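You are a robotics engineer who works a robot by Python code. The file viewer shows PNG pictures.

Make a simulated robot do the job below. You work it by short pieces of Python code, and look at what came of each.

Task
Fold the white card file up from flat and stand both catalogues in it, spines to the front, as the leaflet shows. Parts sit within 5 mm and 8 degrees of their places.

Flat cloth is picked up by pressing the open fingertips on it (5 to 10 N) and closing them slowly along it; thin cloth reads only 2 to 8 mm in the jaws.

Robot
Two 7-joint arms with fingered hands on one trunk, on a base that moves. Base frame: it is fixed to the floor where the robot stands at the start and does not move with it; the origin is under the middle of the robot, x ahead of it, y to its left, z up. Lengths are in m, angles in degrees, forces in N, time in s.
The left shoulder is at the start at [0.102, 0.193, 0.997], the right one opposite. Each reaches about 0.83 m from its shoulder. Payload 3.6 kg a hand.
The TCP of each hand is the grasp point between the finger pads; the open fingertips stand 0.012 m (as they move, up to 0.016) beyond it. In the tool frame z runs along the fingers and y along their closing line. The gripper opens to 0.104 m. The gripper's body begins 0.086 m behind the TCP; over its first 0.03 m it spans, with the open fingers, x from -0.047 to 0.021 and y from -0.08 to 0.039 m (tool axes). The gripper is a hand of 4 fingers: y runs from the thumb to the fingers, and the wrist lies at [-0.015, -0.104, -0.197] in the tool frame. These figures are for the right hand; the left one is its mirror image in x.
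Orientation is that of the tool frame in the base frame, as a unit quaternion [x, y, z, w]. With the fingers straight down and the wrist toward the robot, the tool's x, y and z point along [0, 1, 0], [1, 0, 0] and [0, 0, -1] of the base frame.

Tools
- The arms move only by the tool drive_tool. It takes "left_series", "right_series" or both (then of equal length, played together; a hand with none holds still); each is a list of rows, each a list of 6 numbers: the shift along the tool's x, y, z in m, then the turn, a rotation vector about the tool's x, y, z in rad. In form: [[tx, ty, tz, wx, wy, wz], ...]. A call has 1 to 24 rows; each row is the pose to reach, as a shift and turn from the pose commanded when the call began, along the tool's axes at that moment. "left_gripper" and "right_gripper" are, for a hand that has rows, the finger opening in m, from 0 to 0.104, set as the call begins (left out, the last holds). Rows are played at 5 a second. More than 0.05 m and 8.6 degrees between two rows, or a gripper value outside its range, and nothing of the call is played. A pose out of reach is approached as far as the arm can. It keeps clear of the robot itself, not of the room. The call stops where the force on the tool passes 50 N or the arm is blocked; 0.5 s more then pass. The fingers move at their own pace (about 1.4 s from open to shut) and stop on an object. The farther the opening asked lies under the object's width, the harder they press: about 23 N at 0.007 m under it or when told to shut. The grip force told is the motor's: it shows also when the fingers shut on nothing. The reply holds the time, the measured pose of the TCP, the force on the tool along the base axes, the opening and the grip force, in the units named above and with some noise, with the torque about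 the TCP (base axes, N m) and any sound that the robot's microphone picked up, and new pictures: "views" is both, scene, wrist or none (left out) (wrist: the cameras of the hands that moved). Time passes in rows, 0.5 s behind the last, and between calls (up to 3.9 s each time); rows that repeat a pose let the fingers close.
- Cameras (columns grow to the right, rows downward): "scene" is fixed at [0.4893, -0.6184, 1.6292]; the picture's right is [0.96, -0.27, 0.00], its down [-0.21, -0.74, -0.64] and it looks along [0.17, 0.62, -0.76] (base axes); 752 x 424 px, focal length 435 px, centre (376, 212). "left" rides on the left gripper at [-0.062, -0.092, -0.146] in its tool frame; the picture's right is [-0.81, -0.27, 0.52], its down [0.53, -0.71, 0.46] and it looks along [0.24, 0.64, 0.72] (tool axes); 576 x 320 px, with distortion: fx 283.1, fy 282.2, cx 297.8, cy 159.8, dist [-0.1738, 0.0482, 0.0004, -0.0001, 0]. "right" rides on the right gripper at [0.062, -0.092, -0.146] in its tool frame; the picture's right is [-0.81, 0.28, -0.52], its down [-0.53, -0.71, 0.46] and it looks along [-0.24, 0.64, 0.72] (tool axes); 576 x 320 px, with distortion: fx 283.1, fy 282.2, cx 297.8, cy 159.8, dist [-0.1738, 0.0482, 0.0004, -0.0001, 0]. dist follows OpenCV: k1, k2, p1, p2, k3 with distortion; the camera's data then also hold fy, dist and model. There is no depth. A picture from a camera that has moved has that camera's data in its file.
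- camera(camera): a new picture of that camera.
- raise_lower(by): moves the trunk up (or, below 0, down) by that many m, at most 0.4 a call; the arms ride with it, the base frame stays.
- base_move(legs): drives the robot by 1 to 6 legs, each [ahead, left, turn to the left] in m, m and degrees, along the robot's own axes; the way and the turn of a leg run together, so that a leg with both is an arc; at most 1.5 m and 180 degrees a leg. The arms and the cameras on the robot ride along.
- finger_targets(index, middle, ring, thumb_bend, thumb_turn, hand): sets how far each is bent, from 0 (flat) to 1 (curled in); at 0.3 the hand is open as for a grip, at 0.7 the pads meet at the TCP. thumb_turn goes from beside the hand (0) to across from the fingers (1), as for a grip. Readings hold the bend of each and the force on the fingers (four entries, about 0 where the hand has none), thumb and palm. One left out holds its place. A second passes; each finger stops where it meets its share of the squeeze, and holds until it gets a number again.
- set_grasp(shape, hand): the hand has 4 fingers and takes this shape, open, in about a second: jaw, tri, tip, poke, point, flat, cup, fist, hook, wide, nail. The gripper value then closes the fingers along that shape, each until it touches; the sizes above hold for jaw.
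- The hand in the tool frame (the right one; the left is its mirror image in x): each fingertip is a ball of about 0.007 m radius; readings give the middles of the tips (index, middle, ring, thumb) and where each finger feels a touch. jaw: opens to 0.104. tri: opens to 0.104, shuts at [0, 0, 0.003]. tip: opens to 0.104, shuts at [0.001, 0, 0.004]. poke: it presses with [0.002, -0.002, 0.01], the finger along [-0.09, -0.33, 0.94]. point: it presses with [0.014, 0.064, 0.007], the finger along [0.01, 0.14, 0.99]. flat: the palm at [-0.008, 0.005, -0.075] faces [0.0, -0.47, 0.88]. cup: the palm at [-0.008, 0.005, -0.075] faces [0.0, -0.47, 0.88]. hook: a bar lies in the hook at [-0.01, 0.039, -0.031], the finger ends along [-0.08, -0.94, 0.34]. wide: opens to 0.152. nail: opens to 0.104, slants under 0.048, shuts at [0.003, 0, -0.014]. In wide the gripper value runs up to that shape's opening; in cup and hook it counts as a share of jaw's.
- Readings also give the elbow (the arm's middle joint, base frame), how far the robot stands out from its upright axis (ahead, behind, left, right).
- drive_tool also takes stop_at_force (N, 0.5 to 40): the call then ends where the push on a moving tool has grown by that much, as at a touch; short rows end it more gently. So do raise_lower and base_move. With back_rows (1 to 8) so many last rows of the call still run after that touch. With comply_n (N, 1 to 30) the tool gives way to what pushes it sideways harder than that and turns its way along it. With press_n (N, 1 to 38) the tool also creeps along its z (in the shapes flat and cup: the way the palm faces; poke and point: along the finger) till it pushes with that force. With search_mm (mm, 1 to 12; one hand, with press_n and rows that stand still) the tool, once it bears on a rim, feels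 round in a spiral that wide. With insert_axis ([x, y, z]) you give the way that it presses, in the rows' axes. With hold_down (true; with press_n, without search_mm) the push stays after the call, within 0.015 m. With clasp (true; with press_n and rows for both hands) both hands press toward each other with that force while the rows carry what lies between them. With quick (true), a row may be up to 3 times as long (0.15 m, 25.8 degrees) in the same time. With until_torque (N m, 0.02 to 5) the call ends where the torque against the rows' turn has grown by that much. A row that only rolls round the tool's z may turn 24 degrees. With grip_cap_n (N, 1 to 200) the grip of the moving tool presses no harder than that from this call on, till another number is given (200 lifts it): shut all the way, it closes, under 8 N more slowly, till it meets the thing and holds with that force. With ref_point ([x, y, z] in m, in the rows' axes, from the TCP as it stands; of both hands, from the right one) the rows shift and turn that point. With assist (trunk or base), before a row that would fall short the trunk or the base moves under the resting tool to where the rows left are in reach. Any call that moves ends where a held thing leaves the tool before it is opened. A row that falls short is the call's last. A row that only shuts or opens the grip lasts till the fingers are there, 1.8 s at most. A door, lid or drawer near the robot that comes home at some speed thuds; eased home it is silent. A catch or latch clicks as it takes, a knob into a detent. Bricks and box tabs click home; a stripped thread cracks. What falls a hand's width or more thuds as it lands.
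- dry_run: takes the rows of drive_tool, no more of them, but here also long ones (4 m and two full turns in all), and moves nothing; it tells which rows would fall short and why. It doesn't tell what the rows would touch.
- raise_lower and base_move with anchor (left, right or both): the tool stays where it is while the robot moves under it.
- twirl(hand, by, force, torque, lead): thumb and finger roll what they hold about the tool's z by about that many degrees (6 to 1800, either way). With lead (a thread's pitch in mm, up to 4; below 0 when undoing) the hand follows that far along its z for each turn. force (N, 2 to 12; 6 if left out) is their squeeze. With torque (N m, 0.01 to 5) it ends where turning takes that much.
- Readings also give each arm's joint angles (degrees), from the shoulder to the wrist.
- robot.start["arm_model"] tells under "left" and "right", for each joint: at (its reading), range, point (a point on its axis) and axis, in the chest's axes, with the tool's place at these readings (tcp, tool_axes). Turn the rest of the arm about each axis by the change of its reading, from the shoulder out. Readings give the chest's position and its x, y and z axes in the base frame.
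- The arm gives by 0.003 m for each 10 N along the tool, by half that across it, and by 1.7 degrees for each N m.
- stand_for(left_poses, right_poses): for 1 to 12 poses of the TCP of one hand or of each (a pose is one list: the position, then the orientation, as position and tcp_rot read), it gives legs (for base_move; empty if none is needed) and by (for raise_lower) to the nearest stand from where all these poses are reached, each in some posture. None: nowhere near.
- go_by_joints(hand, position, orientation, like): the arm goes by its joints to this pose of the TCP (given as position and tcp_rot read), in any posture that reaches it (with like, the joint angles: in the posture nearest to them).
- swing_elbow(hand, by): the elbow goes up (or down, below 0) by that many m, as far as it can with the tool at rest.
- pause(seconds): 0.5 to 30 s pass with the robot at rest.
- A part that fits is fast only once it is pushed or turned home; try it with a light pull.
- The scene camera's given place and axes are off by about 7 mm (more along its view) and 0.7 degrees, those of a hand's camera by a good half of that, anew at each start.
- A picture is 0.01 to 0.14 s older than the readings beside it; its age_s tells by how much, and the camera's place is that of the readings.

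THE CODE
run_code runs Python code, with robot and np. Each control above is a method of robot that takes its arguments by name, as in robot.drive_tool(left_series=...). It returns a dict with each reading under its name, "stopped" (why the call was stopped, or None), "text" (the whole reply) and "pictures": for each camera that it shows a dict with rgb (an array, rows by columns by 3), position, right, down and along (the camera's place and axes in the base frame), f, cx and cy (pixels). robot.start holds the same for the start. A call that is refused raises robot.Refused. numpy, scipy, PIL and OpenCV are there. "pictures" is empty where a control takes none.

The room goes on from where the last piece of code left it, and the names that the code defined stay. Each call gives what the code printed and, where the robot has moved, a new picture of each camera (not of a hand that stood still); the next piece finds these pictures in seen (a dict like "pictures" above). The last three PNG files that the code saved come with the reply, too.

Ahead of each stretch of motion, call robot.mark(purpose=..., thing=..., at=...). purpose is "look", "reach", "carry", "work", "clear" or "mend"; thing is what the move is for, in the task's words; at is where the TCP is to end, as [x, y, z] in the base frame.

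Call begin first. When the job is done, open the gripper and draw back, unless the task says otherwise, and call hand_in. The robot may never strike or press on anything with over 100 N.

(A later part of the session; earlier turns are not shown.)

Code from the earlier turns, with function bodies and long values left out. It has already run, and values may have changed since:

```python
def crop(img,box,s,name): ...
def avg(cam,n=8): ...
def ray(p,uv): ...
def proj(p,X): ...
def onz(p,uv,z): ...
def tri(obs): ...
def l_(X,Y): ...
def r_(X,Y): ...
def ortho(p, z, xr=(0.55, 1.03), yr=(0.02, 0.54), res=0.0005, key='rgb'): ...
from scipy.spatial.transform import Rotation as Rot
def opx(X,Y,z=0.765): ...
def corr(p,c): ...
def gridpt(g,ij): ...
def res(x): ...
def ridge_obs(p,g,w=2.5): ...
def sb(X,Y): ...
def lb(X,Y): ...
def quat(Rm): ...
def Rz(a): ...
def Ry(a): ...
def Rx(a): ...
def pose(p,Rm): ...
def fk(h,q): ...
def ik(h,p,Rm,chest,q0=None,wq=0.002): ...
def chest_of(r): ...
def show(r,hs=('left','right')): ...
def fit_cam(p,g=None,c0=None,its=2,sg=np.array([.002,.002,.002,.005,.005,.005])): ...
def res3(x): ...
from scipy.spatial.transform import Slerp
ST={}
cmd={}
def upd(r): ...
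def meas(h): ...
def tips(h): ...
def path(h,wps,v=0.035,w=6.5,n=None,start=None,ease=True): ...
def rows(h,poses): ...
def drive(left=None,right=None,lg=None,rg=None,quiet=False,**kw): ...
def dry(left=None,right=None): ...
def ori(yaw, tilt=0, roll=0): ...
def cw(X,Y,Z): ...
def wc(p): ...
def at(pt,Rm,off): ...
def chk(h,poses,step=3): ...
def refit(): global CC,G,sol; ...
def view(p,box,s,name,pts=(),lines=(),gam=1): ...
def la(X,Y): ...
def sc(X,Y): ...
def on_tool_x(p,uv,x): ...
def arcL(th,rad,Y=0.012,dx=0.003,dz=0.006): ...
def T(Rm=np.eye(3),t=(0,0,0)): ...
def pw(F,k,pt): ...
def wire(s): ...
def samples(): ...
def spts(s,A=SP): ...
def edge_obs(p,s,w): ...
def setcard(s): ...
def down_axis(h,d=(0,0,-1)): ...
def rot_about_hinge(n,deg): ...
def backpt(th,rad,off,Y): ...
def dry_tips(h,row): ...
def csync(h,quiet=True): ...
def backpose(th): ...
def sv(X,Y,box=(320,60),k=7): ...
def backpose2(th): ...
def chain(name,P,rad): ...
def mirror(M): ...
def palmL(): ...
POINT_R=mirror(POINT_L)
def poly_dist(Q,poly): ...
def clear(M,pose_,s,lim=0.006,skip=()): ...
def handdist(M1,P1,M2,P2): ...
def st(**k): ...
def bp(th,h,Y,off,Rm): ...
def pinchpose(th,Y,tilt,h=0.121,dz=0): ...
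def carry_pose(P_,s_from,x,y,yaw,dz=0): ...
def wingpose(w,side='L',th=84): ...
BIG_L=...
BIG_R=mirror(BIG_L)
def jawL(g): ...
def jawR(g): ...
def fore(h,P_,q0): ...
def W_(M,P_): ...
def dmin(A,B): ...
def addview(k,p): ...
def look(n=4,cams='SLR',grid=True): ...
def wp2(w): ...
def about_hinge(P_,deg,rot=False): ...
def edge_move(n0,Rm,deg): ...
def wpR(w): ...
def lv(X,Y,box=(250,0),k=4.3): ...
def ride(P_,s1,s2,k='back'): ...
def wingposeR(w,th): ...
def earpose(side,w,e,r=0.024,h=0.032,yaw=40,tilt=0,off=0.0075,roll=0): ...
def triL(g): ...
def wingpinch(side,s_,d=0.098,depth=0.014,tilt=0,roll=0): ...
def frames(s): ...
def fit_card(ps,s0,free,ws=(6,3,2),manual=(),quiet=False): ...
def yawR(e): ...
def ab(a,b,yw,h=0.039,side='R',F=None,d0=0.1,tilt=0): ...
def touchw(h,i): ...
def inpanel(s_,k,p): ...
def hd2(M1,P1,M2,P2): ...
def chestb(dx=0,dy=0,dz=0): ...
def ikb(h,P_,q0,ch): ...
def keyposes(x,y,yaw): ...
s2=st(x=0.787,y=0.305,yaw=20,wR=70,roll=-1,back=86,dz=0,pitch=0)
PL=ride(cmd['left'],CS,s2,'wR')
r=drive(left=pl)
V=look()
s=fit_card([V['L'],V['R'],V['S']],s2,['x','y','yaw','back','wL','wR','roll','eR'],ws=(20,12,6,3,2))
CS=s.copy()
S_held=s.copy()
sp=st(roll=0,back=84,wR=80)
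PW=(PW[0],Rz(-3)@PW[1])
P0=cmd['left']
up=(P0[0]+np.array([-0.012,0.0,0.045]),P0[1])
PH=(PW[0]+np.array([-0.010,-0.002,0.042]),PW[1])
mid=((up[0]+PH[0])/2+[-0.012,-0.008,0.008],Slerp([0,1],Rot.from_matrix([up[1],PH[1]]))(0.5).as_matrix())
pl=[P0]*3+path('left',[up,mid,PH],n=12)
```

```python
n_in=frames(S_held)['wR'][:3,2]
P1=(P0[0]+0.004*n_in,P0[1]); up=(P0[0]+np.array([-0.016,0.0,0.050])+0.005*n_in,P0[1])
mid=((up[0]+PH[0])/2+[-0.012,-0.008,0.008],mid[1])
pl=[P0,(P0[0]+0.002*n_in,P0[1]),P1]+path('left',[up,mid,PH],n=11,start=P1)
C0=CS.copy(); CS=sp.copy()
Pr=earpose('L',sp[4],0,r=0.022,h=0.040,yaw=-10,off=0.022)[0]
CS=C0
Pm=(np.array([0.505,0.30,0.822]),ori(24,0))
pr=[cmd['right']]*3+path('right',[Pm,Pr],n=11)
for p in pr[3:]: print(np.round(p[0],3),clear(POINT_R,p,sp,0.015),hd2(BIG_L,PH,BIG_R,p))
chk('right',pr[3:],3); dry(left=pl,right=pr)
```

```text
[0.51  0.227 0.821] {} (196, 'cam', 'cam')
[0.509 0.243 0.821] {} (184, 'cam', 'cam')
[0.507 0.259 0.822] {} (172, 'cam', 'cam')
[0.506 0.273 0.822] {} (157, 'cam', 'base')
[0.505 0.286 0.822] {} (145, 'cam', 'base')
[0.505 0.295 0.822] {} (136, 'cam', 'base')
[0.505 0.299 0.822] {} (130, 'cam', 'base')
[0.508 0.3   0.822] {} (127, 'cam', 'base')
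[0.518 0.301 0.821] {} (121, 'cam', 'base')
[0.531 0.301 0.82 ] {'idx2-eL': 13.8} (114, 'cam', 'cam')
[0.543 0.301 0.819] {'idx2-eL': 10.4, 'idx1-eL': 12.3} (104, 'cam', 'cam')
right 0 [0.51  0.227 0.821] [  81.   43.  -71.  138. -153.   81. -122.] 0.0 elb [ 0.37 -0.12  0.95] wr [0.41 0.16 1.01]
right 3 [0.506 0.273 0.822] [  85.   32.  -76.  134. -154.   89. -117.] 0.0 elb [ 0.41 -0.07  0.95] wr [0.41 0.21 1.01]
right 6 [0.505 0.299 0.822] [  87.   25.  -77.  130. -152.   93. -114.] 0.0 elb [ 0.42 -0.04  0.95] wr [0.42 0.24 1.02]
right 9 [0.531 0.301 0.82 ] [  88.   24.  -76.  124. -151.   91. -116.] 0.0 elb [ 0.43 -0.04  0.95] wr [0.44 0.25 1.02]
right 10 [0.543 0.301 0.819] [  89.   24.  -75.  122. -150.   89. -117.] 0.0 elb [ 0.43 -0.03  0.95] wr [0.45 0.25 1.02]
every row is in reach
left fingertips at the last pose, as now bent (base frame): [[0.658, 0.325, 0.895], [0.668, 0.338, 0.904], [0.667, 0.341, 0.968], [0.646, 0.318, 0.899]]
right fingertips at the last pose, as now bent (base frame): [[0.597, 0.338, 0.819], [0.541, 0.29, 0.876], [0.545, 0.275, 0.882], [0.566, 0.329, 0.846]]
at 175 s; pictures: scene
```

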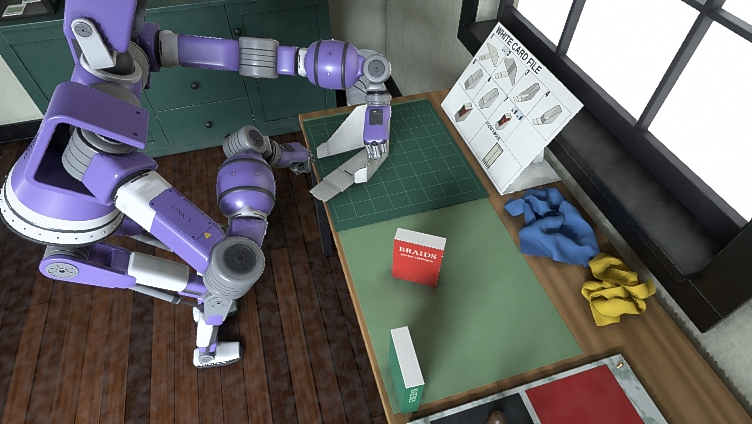

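```python
pr=[cmd['right']]*4+path('right',[Pm],n=10)
robot.mark(purpose='reach',thing='left side of the white card file (hold it while its ear is folded)',at=[float(v) for v in PW[0]])
r=drive(left=pl,right=pr,lg=0.042)
V=look()
s=fit_card([V['L'],V['R'],V['S']],sp,['x','y','yaw','back','wL','wR','eR'],ws=(20,12,6,3,2))
view(V['S'],(250,50,500,250),4,'a.png',lines=wire(s))
view(V['L'],(0,0,576,320),2,'b.png',lines=wire(s),pts=[tips('right')[0]])
view(V['R'],(0,0,576,320),2,'c.png',lines=wire(s))
```

```text
t 178.7 stopped None []
left [0.6624, 0.3302, 0.8976] F [-0.5, 0.3, -0.1] gap 0.0419 grip 0.0 ff [0.0, 0.0, 0.0, 0.0, 0.0, 0.1] q [96.4, 42.2, -60.1, 98.3, 87.2, -61.0, -40.0] elb [0.4102, 0.6437, 1.0175]
right [0.5054, 0.3007, 0.8213] F [0.4, 0.2, 0.7] gap 0.096 grip 0.0 ff [0.0, 0.0, 0.0, 0.1, 0.0, 0.0] q [84.3, 24.0, -74.5, 129.0, -153.4, 94.4, -116.3] elb [0.4182, -0.0349, 0.9348]
  err mm [ 2.1  2.  -0.2] deg 0.4
  err mm [ 0.4  0.7 -0.7] deg 0.2
["left joints allow a turn about the tool's z of: [150.0, -120.0]", "right joints allow a turn about the tool's z of: [120.0, -50.0]", 'stops so far: 1, the hardest at 50 N']
fit {'x': 0.7855, 'y': 0.3043, 'yaw': 23.3, 'back': 82.4, 'wL': 66.2, 'wR': 79.2, 'eR': 47.0} [264, 75, 401] med 0.28
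at 179 s; pictures: scene, right, left, a.png, b.png, c.png
```

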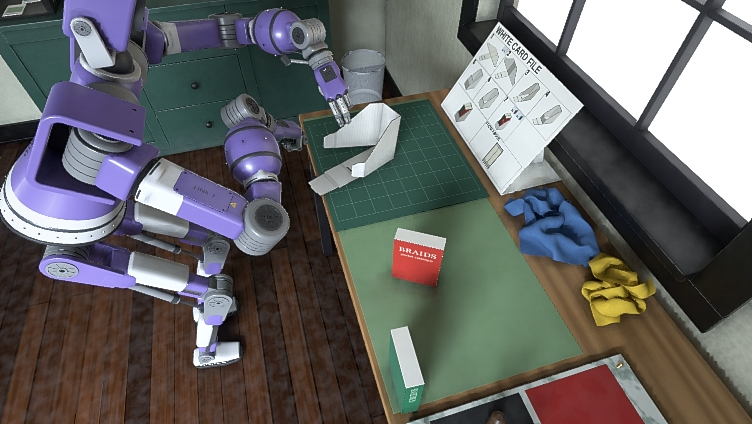

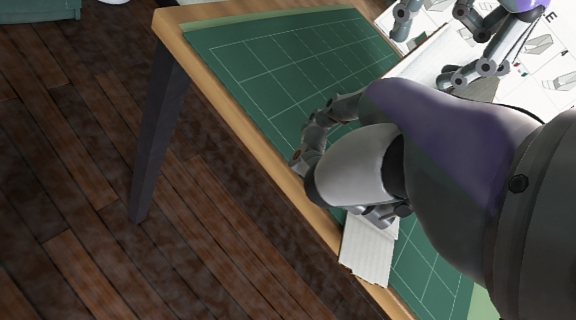

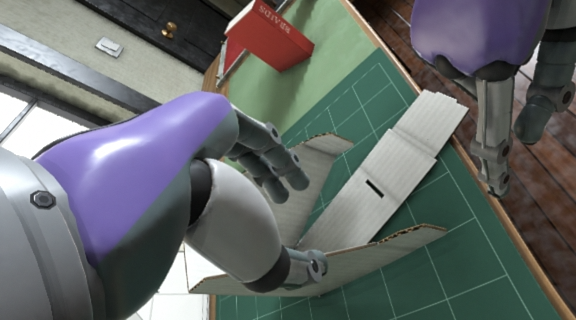

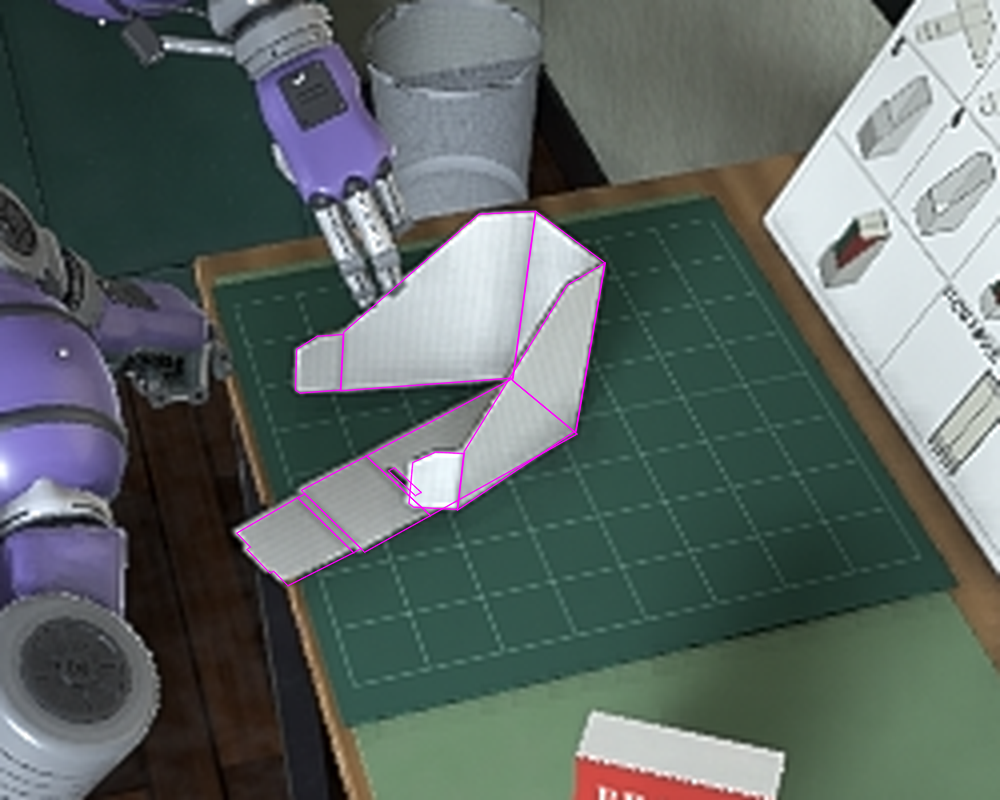

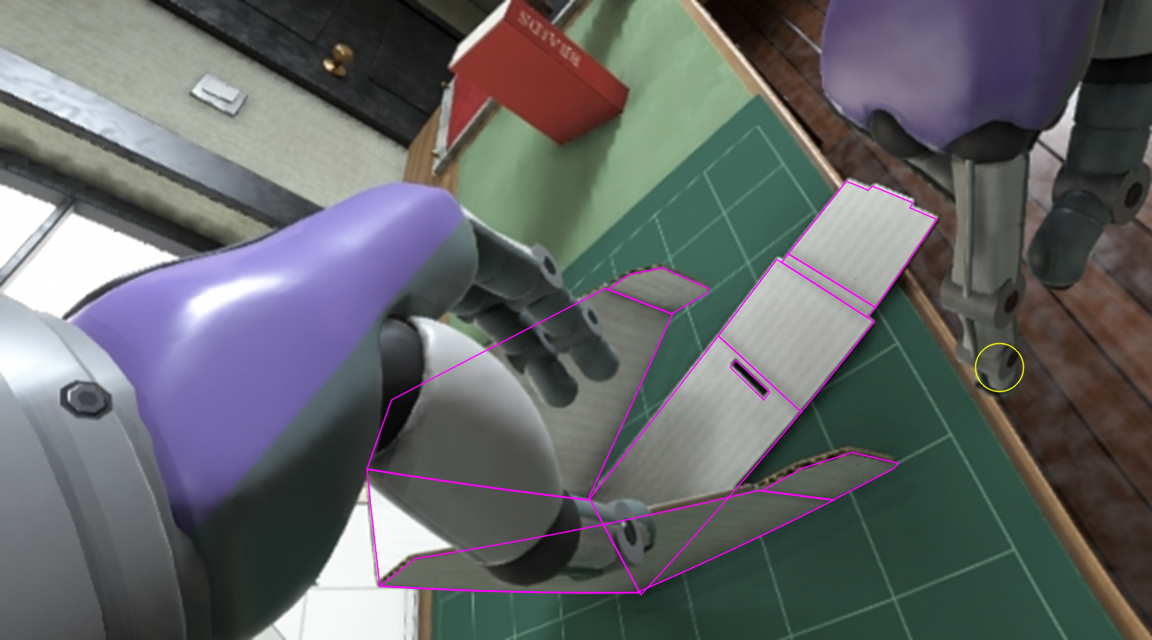

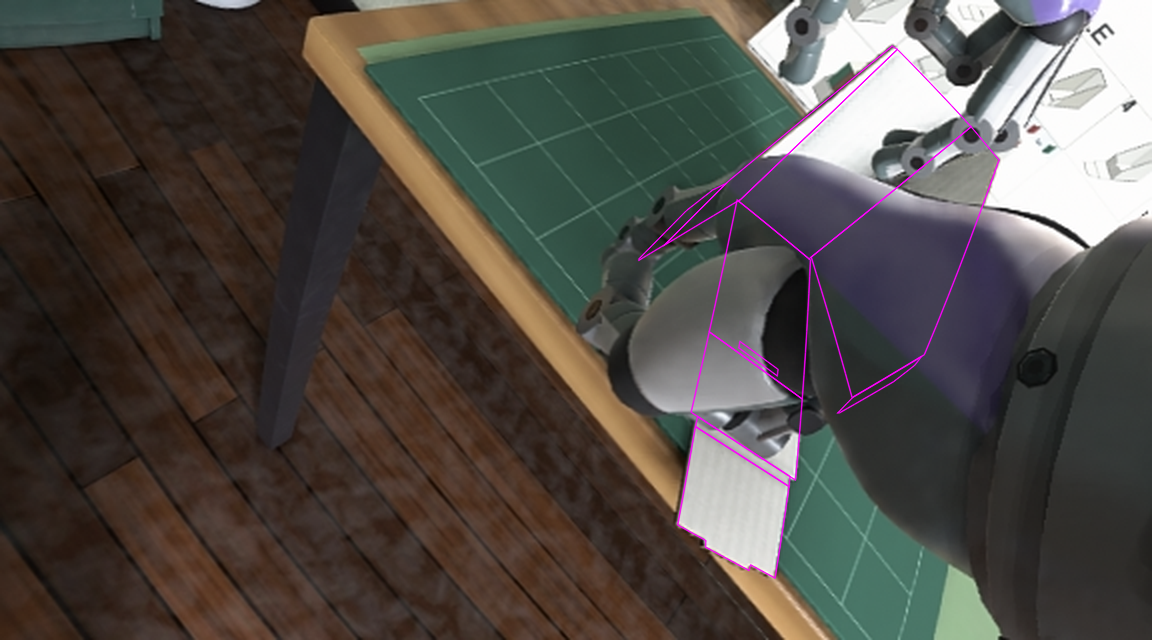

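```python
CS=s.copy(); setcard(CS)
PW=wingpinch('L',CS,d=0.085,depth=0.014,roll=16,tilt=-4); PW=(PW[0],Rz(-3)@PW[1])
print(np.round(PW[0],3),clear(triL(0.0),PW,CS,0.008))
pl=path('left',[(PW[0]+[-0.006,0,0.026],PW[1]),PW],n=6)
C0=CS.copy(); CS=st(back=88)
Pr=earpose('L',CS[4],0,r=0.022,h=0.040,yaw=0,off=0.024)[0]
CS=C0
pr=path('right',[(Pr[0]+[-0.03,0.003,0.003],Pr[1]),Pr],n=6)
for a,b in zip(pl,pr): print(clear(triL(0.034),a,CS,0.006),clear(POINT_R,b,CS,0.012),hd2(BIG_L,a,BIG_R,b))
chk('left',pl,5); chk('right',pr,5)
r=drive(left=pl,right=pr,lg=0.028,quiet=True)
r=drive(left=[PW]*4,lg=0.0)
print(ST['left_fingertips'])
V=look()
s=fit_card([V['L'],V['R'],V['S']],CS,['x','y','yaw','back','wL','wR','eR','roll'],ws=(12,6,3,2))
view(V['S'],(250,50,500,250),4,'a.png',lines=wire(s))
view(V['L'],(0,0,576,320),2,'b.png',lines=wire(s),pts=[tips('right')[0]])
view(V['R'],(0,0,576,320),2,'c.png',lines=wire(s))
```

```text
[0.696 0.342 0.859] {'th2-wL': -3.0, 'idx2-wL': 0.9, 'mid2-wL': 1.4, 'ring2-wL': 3.7, 'ring1-wL': 5.2}
{} {} (129, 'cam', 'base')
{} {} (130, 'cam', 'base')
{} {} (132, 'cam', 'base')
{} {} (134, 'cam', 'base')
{} {} (128, 'cam', 'base')
{'ring2-wL': 3.7, 'ring1-wL': 5.2} {'idx1-eL': 8.1, 'idx2-eL': 9.3} (124, 'cam', 'base')
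left 0 [0.668 0.333 0.897] [ 97.  41. -60.  96.  89. -62. -44.] 0.0 elb [0.41 0.64 1.02] wr [0.62 0.45 1.08]
left 5 [0.696 0.342 0.859] [ 94.  37. -58.  82.  96. -64. -66.] 0.0 elb [0.42 0.62 1.  ] wr [0.66 0.47 1.04]
right 0 [0.511 0.31  0.819] [  85.   22.  -75.  127. -154.   94. -116.] 0.0 elb [ 0.42 -0.02  0.94] wr [0.42 0.25 1.02]
right 5 [0.566 0.326 0.81 ] [  87.   19.  -73.  114. -152.   87. -121.] 0.0 elb [ 0.43 -0.01  0.94] wr [0.48 0.27 1.01]
t 182.4 stopped None []
left [0.6951, 0.3409, 0.8603] F [-0.8, 0.5, -0.6] gap 0.0001 grip 23.2 ff [10.5, 10.5, 0.1, 0.0, 21.0, 0.0] q [94.2, 36.7, -57.8, 81.5, 96.7, -64.7, -65.9] elb [0.4198, 0.6208, 0.9998]
  err mm [-0.5 -0.9  1.3] deg 0.4
["left joints allow a turn about the tool's z of: [120.0, -130.0]", 'stops so far: 1, the hardest at 50 N']
[[-0.0085, 0.0051, 0.0039], [0.0062, 0.0043, 0.0032], [0.0253, -0.0065, -0.062], [-0.0012, -0.0076, 0.0015]]
fit {'x': 0.7853, 'y': 0.3037, 'yaw': 23.1, 'back': 83.2, 'wL': 64.7, 'wR': 79.6, 'eR': 45.2, 'roll': 0.4} [157, 82, 386] med 0.33
at 182 s; pictures: scene, right, left, a.png, b.png, c.png
```

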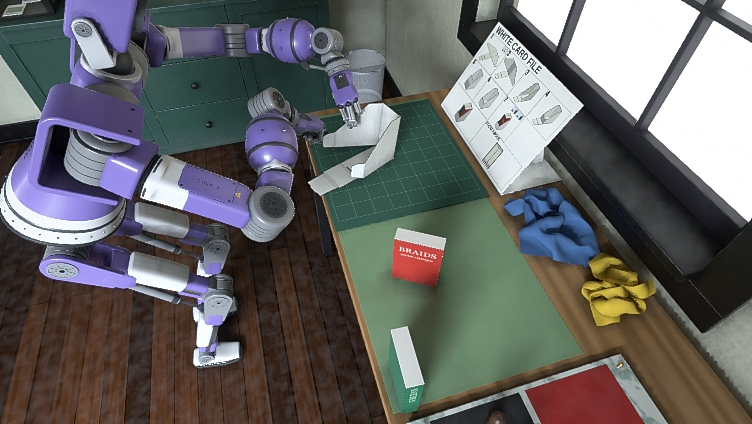

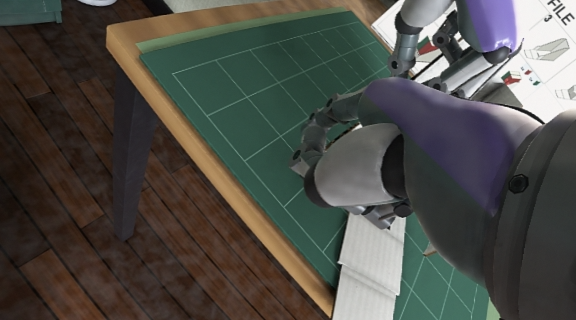

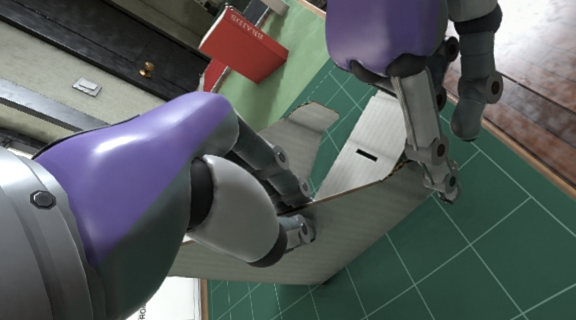

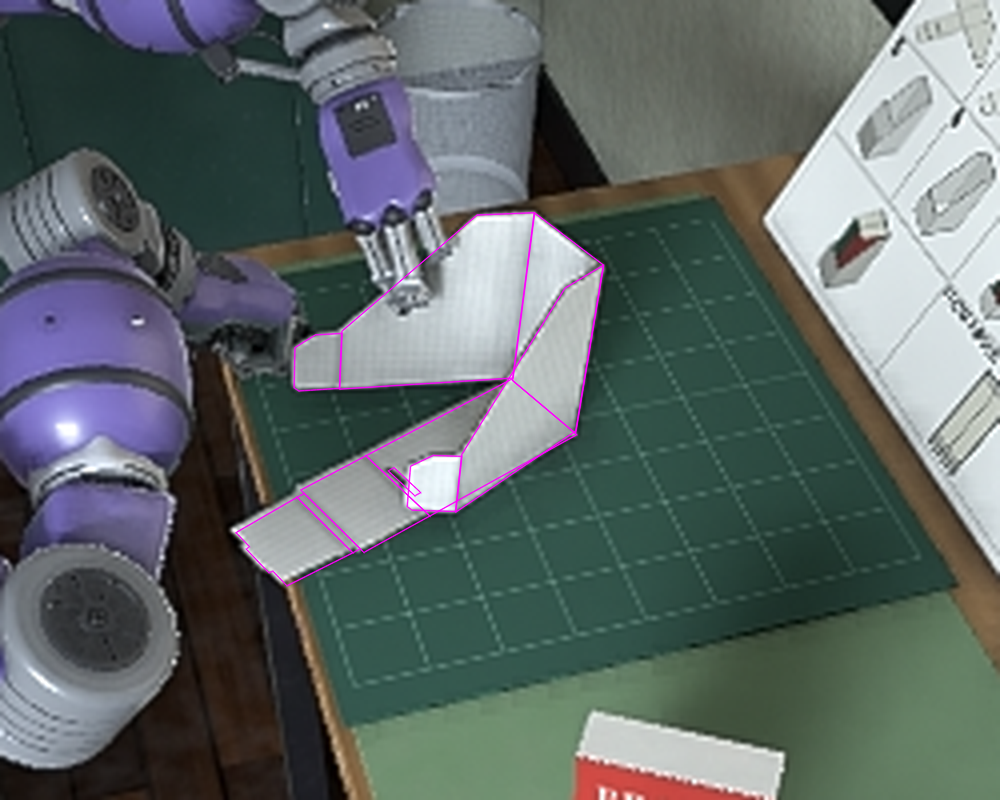

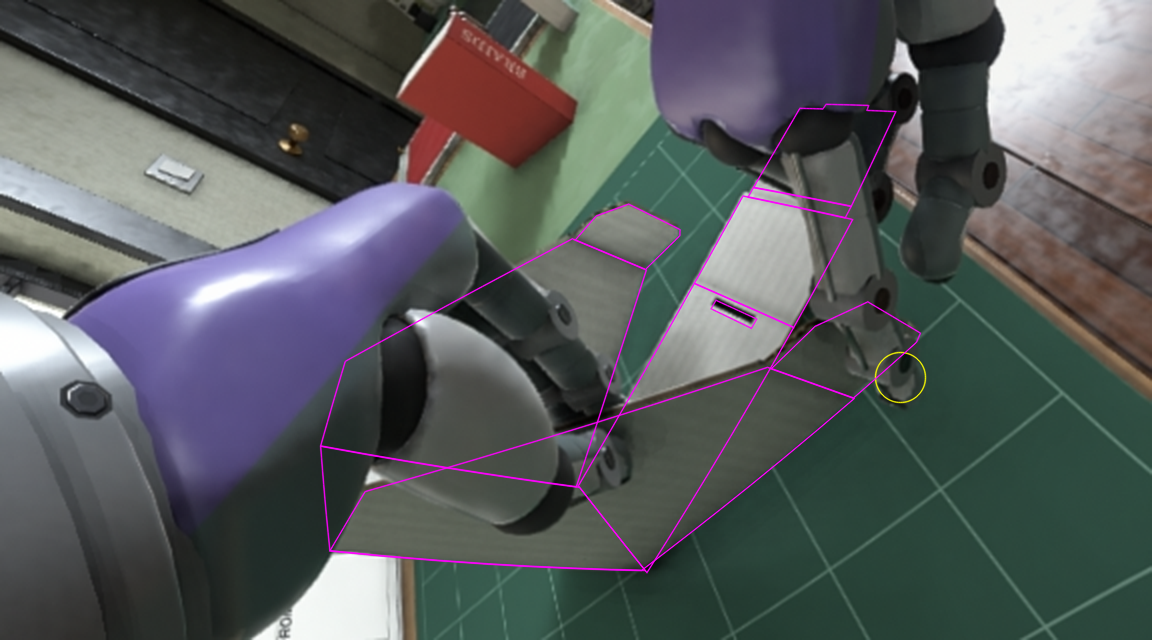

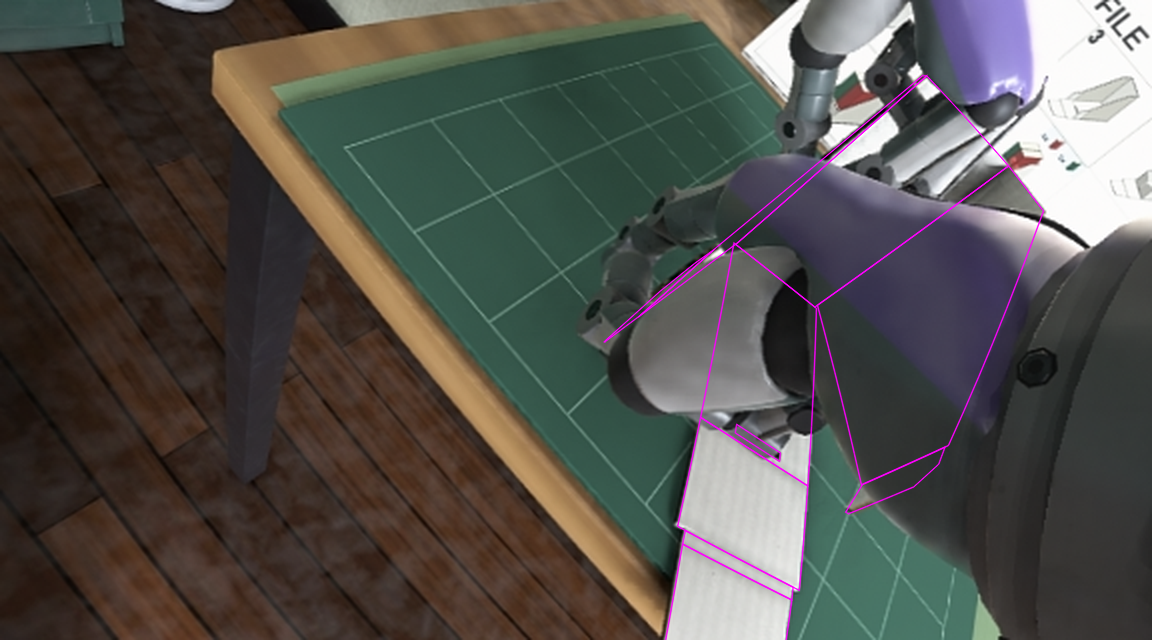

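```python
CS=s.copy(); setcard(CS)
s2=st(back=91.5,roll=0)
PL=ride(cmd['left'],CS,s2,'wL'); PL=(PL[0],Slerp([0,1],Rot.from_matrix([cmd['left'][1],PL[1]]))(0.6).as_matrix())
robot.mark(purpose='work',thing='left side of the white card file (hold it down)',at=[float(v) for v in PL[0]])
r=drive(left=path('left',[PL],n=3))
r=drive(left=[cmd['left']]*5,press_n=11,hold_down=True,insert_axis=down_axis('left'))
print(ST['left_fingertips'])
V=look()
s=fit_card([V['L'],V['R'],V['S']],s2,['x','y','yaw','back','wL','wR','eR','roll'],ws=(10,6,3,2))
view(V['L'],(0,0,576,320),2,'b.png',lines=wire(s),pts=[tips('right')[0]])
view(V['S'],(250,50,500,250),4,'a.png',lines=wire(s))
print([inpanel(s,'wL',t) for t in tips('left')],inpanel(s,'eL',tips('right')[0]))
CS=s.copy(); setcard(CS)
for e,yw in[(0,0),(30,2),(60,5),(90,8),(115,8),(135,8)]:
    P_,t_=earpose('L',CS[4],e,r=0.021,h=0.039,yaw=yw)
    print(e,np.round(P_[0],3),clear(POINT_R,P_,t_,0.006),hd2(triL(0),cmd['left'],POINT_R,P_),hd2(BIG_L,cmd['left'],BIG_R,P_),clear(triL(0),cmd['left'],t_,0.008,skip=('wL',)))
    chk('right',[P_])
```

```text
t 183.4 stopped None []
left [0.6836, 0.338, 0.8474] F [0.4, -0.4, 0.0] gap 0.0001 grip 23.1 ff [10.4, 10.7, 0.0, 0.1, 21.0, 0.0] q [91.5, 39.6, -58.9, 89.7, 90.7, -59.6, -62.9] elb [0.4072, 0.6328, 0.9923]
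  err mm [-0.   0.6 -0.1] deg 0.3
["left joints allow a turn about the tool's z of: [140.0, -70.0]", 'stops so far: 1, the hardest at 50 N']
t 184.6 stopped None []
left [0.6836, 0.3366, 0.8465] F [-0.6, 0.3, 10.3] gap 0.0001 grip 23.6 ff [14.2, 10.8, 0.1, 0.0, 25.0, 0.0] q [91.0, 39.5, -58.8, 89.7, 90.5, -58.9, -63.2] elb [0.4047, 0.6326, 0.9932]
  err mm [-0.  -0.8 -1. ] deg 0.4
["left joints allow a turn about the tool's z of: [140.0, -70.0]", 'stops so far: 1, the hardest at 50 N']
[[-0.0119, 0.0037, 0.0047], [0.0057, 0.0046, 0.0017], [0.0253, -0.0055, -0.0646], [-0.0024, -0.0079, 0.0023]]
fit {'x': 0.7851, 'y': 0.3045, 'yaw': 22.9, 'back': 92.8, 'wL': 64.5, 'wR': 79.3, 'eR': 46.0, 'roll': -1.0} [138, 86, 377] med 0.37
[array([77.9, 92.7,  9.6]), array([86.2, 76.9,  9.9]), array([153.9,  78.3,  -7. ]), array([81.9, 84.2, -2.3])] [ 53.9  18.2 -18.9]
0 [0.564 0.315 0.797] {'idx2-eL': -4.6, 'idx1-eL': 0.9} (37, 'palm0', 'palm0') (110, 'cam', 'cam') {}
right 0 [0.564 0.315 0.797] [  85.   21.  -74.  115. -153.   86. -121.] 0.0 elb [ 0.42 -0.02  0.94] wr [0.47 0.26 0.99]
30 [0.564 0.301 0.797] {'idx2-eL': -2.8, 'idx1-eL': 2.8} (40, 'idx0', 'palm0') (122, 'cam', 'cam') {}
right 0 [0.564 0.301 0.797] [  85.   24.  -73.  117. -152.   84. -123.] 0.0 elb [ 0.42 -0.03  0.94] wr [0.48 0.24 0.99]
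60 [0.571 0.288 0.797] {'idx2-eL': -0.7, 'idx1-eL': 4.6} (39, 'idx0', 'palm0') (133, 'cam', 'cam') {}
right 0 [0.571 0.288 0.797] [  86.   27.  -73.  117. -149.   80. -127.] 0.0 elb [ 0.42 -0.05  0.94] wr [0.49 0.23 0.99]
90 [0.582 0.278 0.797] {'idx2-eL': 1.3} (32, 'idx1', 'mid0') (138, 'cam', 'cam') {}
right 0 [0.582 0.278 0.797] [  86.   29.  -72.  115. -146.   76. -132.] 0.0 elb [ 0.42 -0.06  0.95] wr [0.5  0.21 0.99]
115 [0.592 0.277 0.798] {'idx2-eL': 2.4} (24, 'idx1', 'mid0') (134, 'cam', 'cam') {}
right 0 [0.592 0.277 0.798] [  87.   29.  -71.  113. -145.   75. -134.] 0.0 elb [ 0.42 -0.06  0.95] wr [0.51 0.21 1.  ]
135 [0.599 0.279 0.798] {'idx2-eL': 2.9} (17, 'idx1', 'mid0') (129, 'cam', 'cam') {}
right 0 [0.599 0.279 0.798] [  87.   28.  -71.  111. -144.   74. -135.] 0.0 elb [ 0.42 -0.06  0.95] wr [0.52 0.21 1.  ]
at 185 s; pictures: scene, left, b.png, a.png
```

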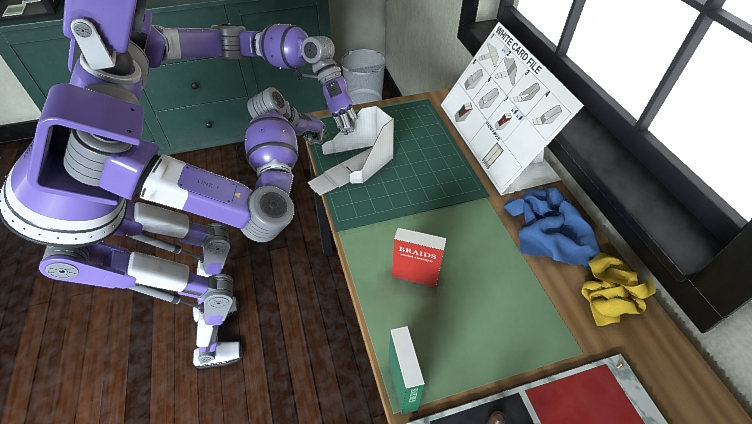

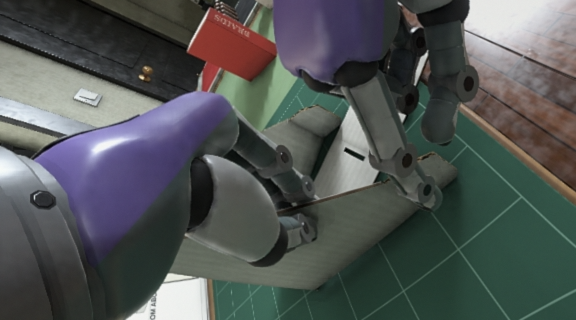

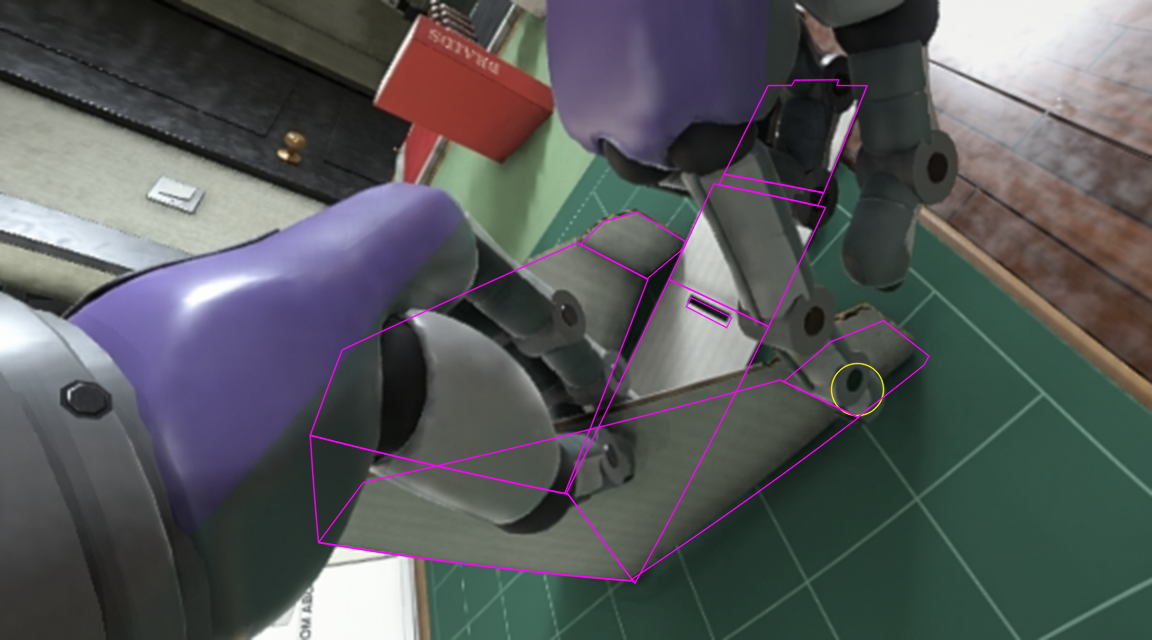

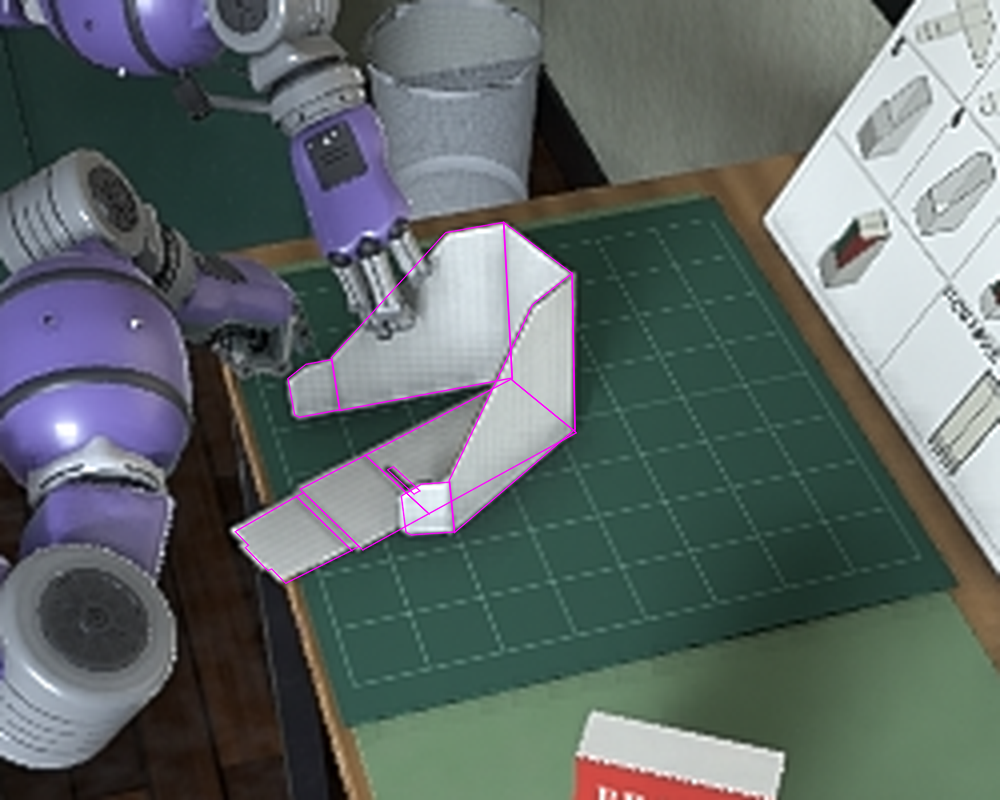

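```python
t=s.copy(); t[3]=91.6; t[4]=66.8; t[11]=0
s=fit_card([V['L'],V['S']],t,['x','y','yaw','wL','wR','eR'],ws=(2,))
print([inpanel(s,'wL',q) for q in tips('left')],inpanel(s,'eL',tips('right')[0]))
view(V['L'],(230,100,530,300),3.5,'b.png',lines=wire(s),pts=[tips('right')[0]])
CS=s.copy(); setcard(CS)
for e,yw in[(0,-12),(30,-10),(60,-5),(90,2),(115,6),(135,8)]:
    P_,t_=earpose('L',CS[4],e,r=0.021,h=0.041,yaw=yw,tilt=np.interp(e,[0,60,135],[4,0,-4]))
    print(e,np.round(P_[0],3),clear(POINT_R,P_,t_,0.006),hd2(triL(0),cmd['left'],POINT_R,P_),hd2(BIG_L,cmd['left'],BIG_R,P_))
    chk('right',[P_])
```

```text
fit {'x': 0.7837, 'y': 0.3046, 'yaw': 22.4, 'wL': 67.4, 'wR': 78.1, 'eR': 48.5} [143, 383] med 0.24
[array([75.5, 93.9,  5.3]), array([84.2, 78.3,  6.3]), array([151.8,  80.8, -11.3]), array([79.6, 85. , -6.2])] [ 49.8  17.4 -25.4]
0 [0.557 0.32  0.807] {'idx2-eL': -3.1, 'idx1-eL': 3.4} (39, 'palm0', 'palm0') (84, 'cam', 'cam')
right 0 [0.557 0.32  0.807] [  89.   16.  -76.  113. -151.   97. -108.] 0.0 elb [0.44 0.01 0.95] wr [0.47 0.29 1.01]
30 [0.556 0.307 0.805] {'idx2-eL': -1.3, 'idx1-eL': 5.3} (43, 'palm0', 'palm0') (100, 'cam', 'cam')
right 0 [0.556 0.307 0.805] [  88.   19.  -75.  116. -153.   95. -110.] 0.0 elb [ 0.43 -0.01  0.94] wr [0.46 0.27 1.01]
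60 [0.564 0.291 0.803] {'idx2-eL': 0.4} (42, 'palm0', 'palm0') (117, 'cam', 'cam')
right 0 [0.564 0.291 0.803] [  85.   23.  -73.  118. -154.   90. -117.] 0.0 elb [ 0.42 -0.03  0.94] wr [0.47 0.25 1.  ]
90 [0.578 0.278 0.801] {'idx2-eL': 1.7} (37, 'idx0', 'mid0') (134, 'cam', 'cam')
right 0 [0.578 0.278 0.801] [  84.   28.  -71.  118. -152.   81. -126.] 0.0 elb [ 0.41 -0.06  0.94] wr [0.48 0.22 1.  ]
115 [0.59  0.273 0.8  ] {'idx2-eL': 2.5} (29, 'idx1', 'mid0') (140, 'cam', 'cam')
right 0 [0.59  0.273 0.8  ] [  86.   30.  -72.  116. -149.   75. -130.] 0.0 elb [ 0.41 -0.07  0.95] wr [0.5  0.21 0.99]
135 [0.599 0.274 0.799] {'idx2-eL': 2.8} (22, 'idx1', 'mid0') (141, 'cam', 'cam')
right 0 [0.599 0.274 0.799] [  86.   31.  -72.  114. -148.   71. -132.] 0.0 elb [ 0.41 -0.07  0.95] wr [0.51 0.2  0.99]
at 185 s; pictures: b.png
```

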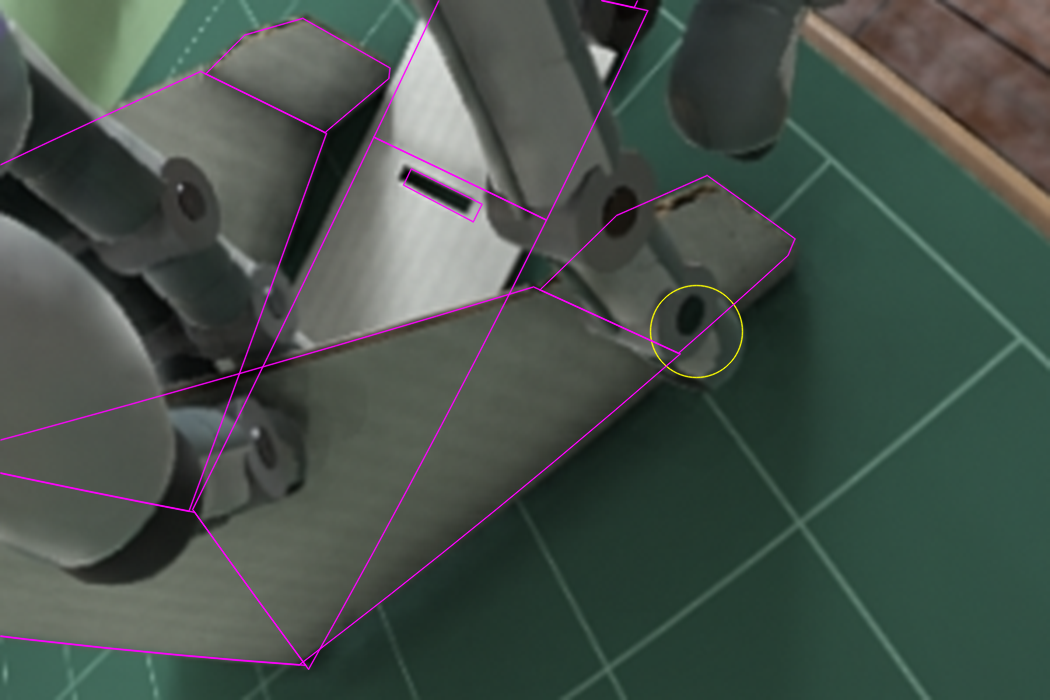

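```python
def eL(e,r=0.021,off=None):
    off=np.interp(e,[0,60,100,135],[0.010,0.008,0.007,0.006]) if off is None else off
    return earpose('L',CS[4],e,r=r,h=0.040,yaw=np.interp(e,[0,30,60,90,115,135],[-8,-8,-5,2,6,8]),tilt=np.interp(e,[0,60,135],[3,0,-4]),off=off)[0]
ps=[eL(0,r=0.022,off=0.018)]+[eL(e) for e in(0,18,36,54,72,88,100)]
robot.mark(purpose='work',thing='left ear of the white card file (fold it in)',at=[float(v) for v in eL(135)[0]])
r=drive(right=ps)
print(ST['left_finger forces'],ST['left_ft_force'],ST['left_fingertips'],ST['right_touch'])
V=look()
s=fit_card([V['L'],V['R'],V['S']],st(eL=95),['x','y','yaw','wL','wR','eL'],ws=(8,4,2))
view(V['L'],(230,100,530,300),3.5,'b.png',lines=wire(s),pts=[tips('right')[0]])
view(V['S'],(290,90,420,210),7,'a.png',lines=wire(s))
view(V['R'],(0,0,576,320),2,'c.png',lines=wire(s))
print('tip',inpanel(s,'eL',tips('right')[0]),'touch',inpanel(s,'eL',touchw('right',0)))
```

```text
Traceback (most recent call last):
  File "code104", line 6, in <module>
    r=drive(right=ps)
  File "code13", line 34, in drive
    r=upd(robot.drive_tool(**a))
          ~~~~~~~~~~~~~~~~^^^^^
Refused: row 1 steps farther than a row can; nothing moved
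at 185 s; pictures: scene
```

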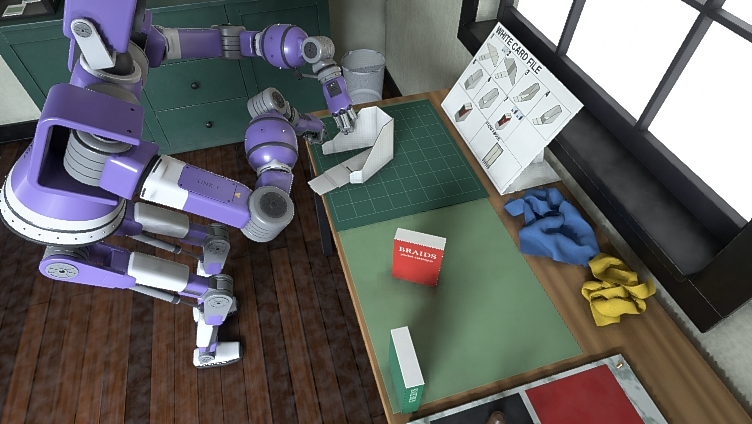

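```python
ps=path('right',[eL(0,r=0.022,off=0.016)],n=2,ease=False)+[eL(e) for e in(2,19,36,54,72,88,100)]
r=drive(right=ps)
print(ST['left_finger forces'],ST['left_ft_force'],ST['left_fingertips'],ST['right_touch'])
V=look()
s=fit_card([V['L'],V['R'],V['S']],st(eL=95),['x','y','yaw','wL','wR','eL'],ws=(8,4,2))
view(V['L'],(230,100,530,300),3.5,'b.png',lines=wire(s),pts=[tips('right')[0]])
view(V['S'],(290,90,420,210),7,'a.png',lines=wire(s))
view(V['R'],(0,0,576,320),2,'c.png',lines=wire(s))
print('tip',inpanel(s,'eL',tips('right')[0]),'touch',inpanel(s,'eL',touchw('right',0)))
```

```text
t 187.0 stopped None []
right [0.5823, 0.2762, 0.8003] F [-0.9, 0.6, 0.2] gap 0.096 grip 0.1 ff [1.4, 0.0, 0.1, 0.0, 0.0, 0.0] q [88.0, 30.1, -75.1, 117.0, -149.7, 76.6, -124.4] elb [0.4193, -0.0646, 0.9582]
  err mm [-1.   0.5  0.8] deg 0.1
["right joints allow a turn about the tool's z of: [130.0, -40.0]", 'stops so far: 1, the hardest at 50 N']
[13.5, 11.3, 0.0, 0.1, 24.4, 0.0] [0.2, -1.2, 10.2] [[-0.0091, 0.005, 0.0041], [0.0057, 0.0046, 0.0017], [0.0253, -0.0055, -0.0646], [-0.0024, -0.0079, 0.0023]] [[0.0072, 0.0677, -0.0028], None, None, None]
fit {'x': 0.7835, 'y': 0.306, 'yaw': 23.5, 'wL': 67.3, 'wR': 78.8, 'eL': 99.0} [148, 108, 350] med 0.35
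tip [40.1 23.5 -9.4] touch [44.1 25.4 -0.6]
at 187 s; pictures: scene, right, b.png, a.png, c.png
```

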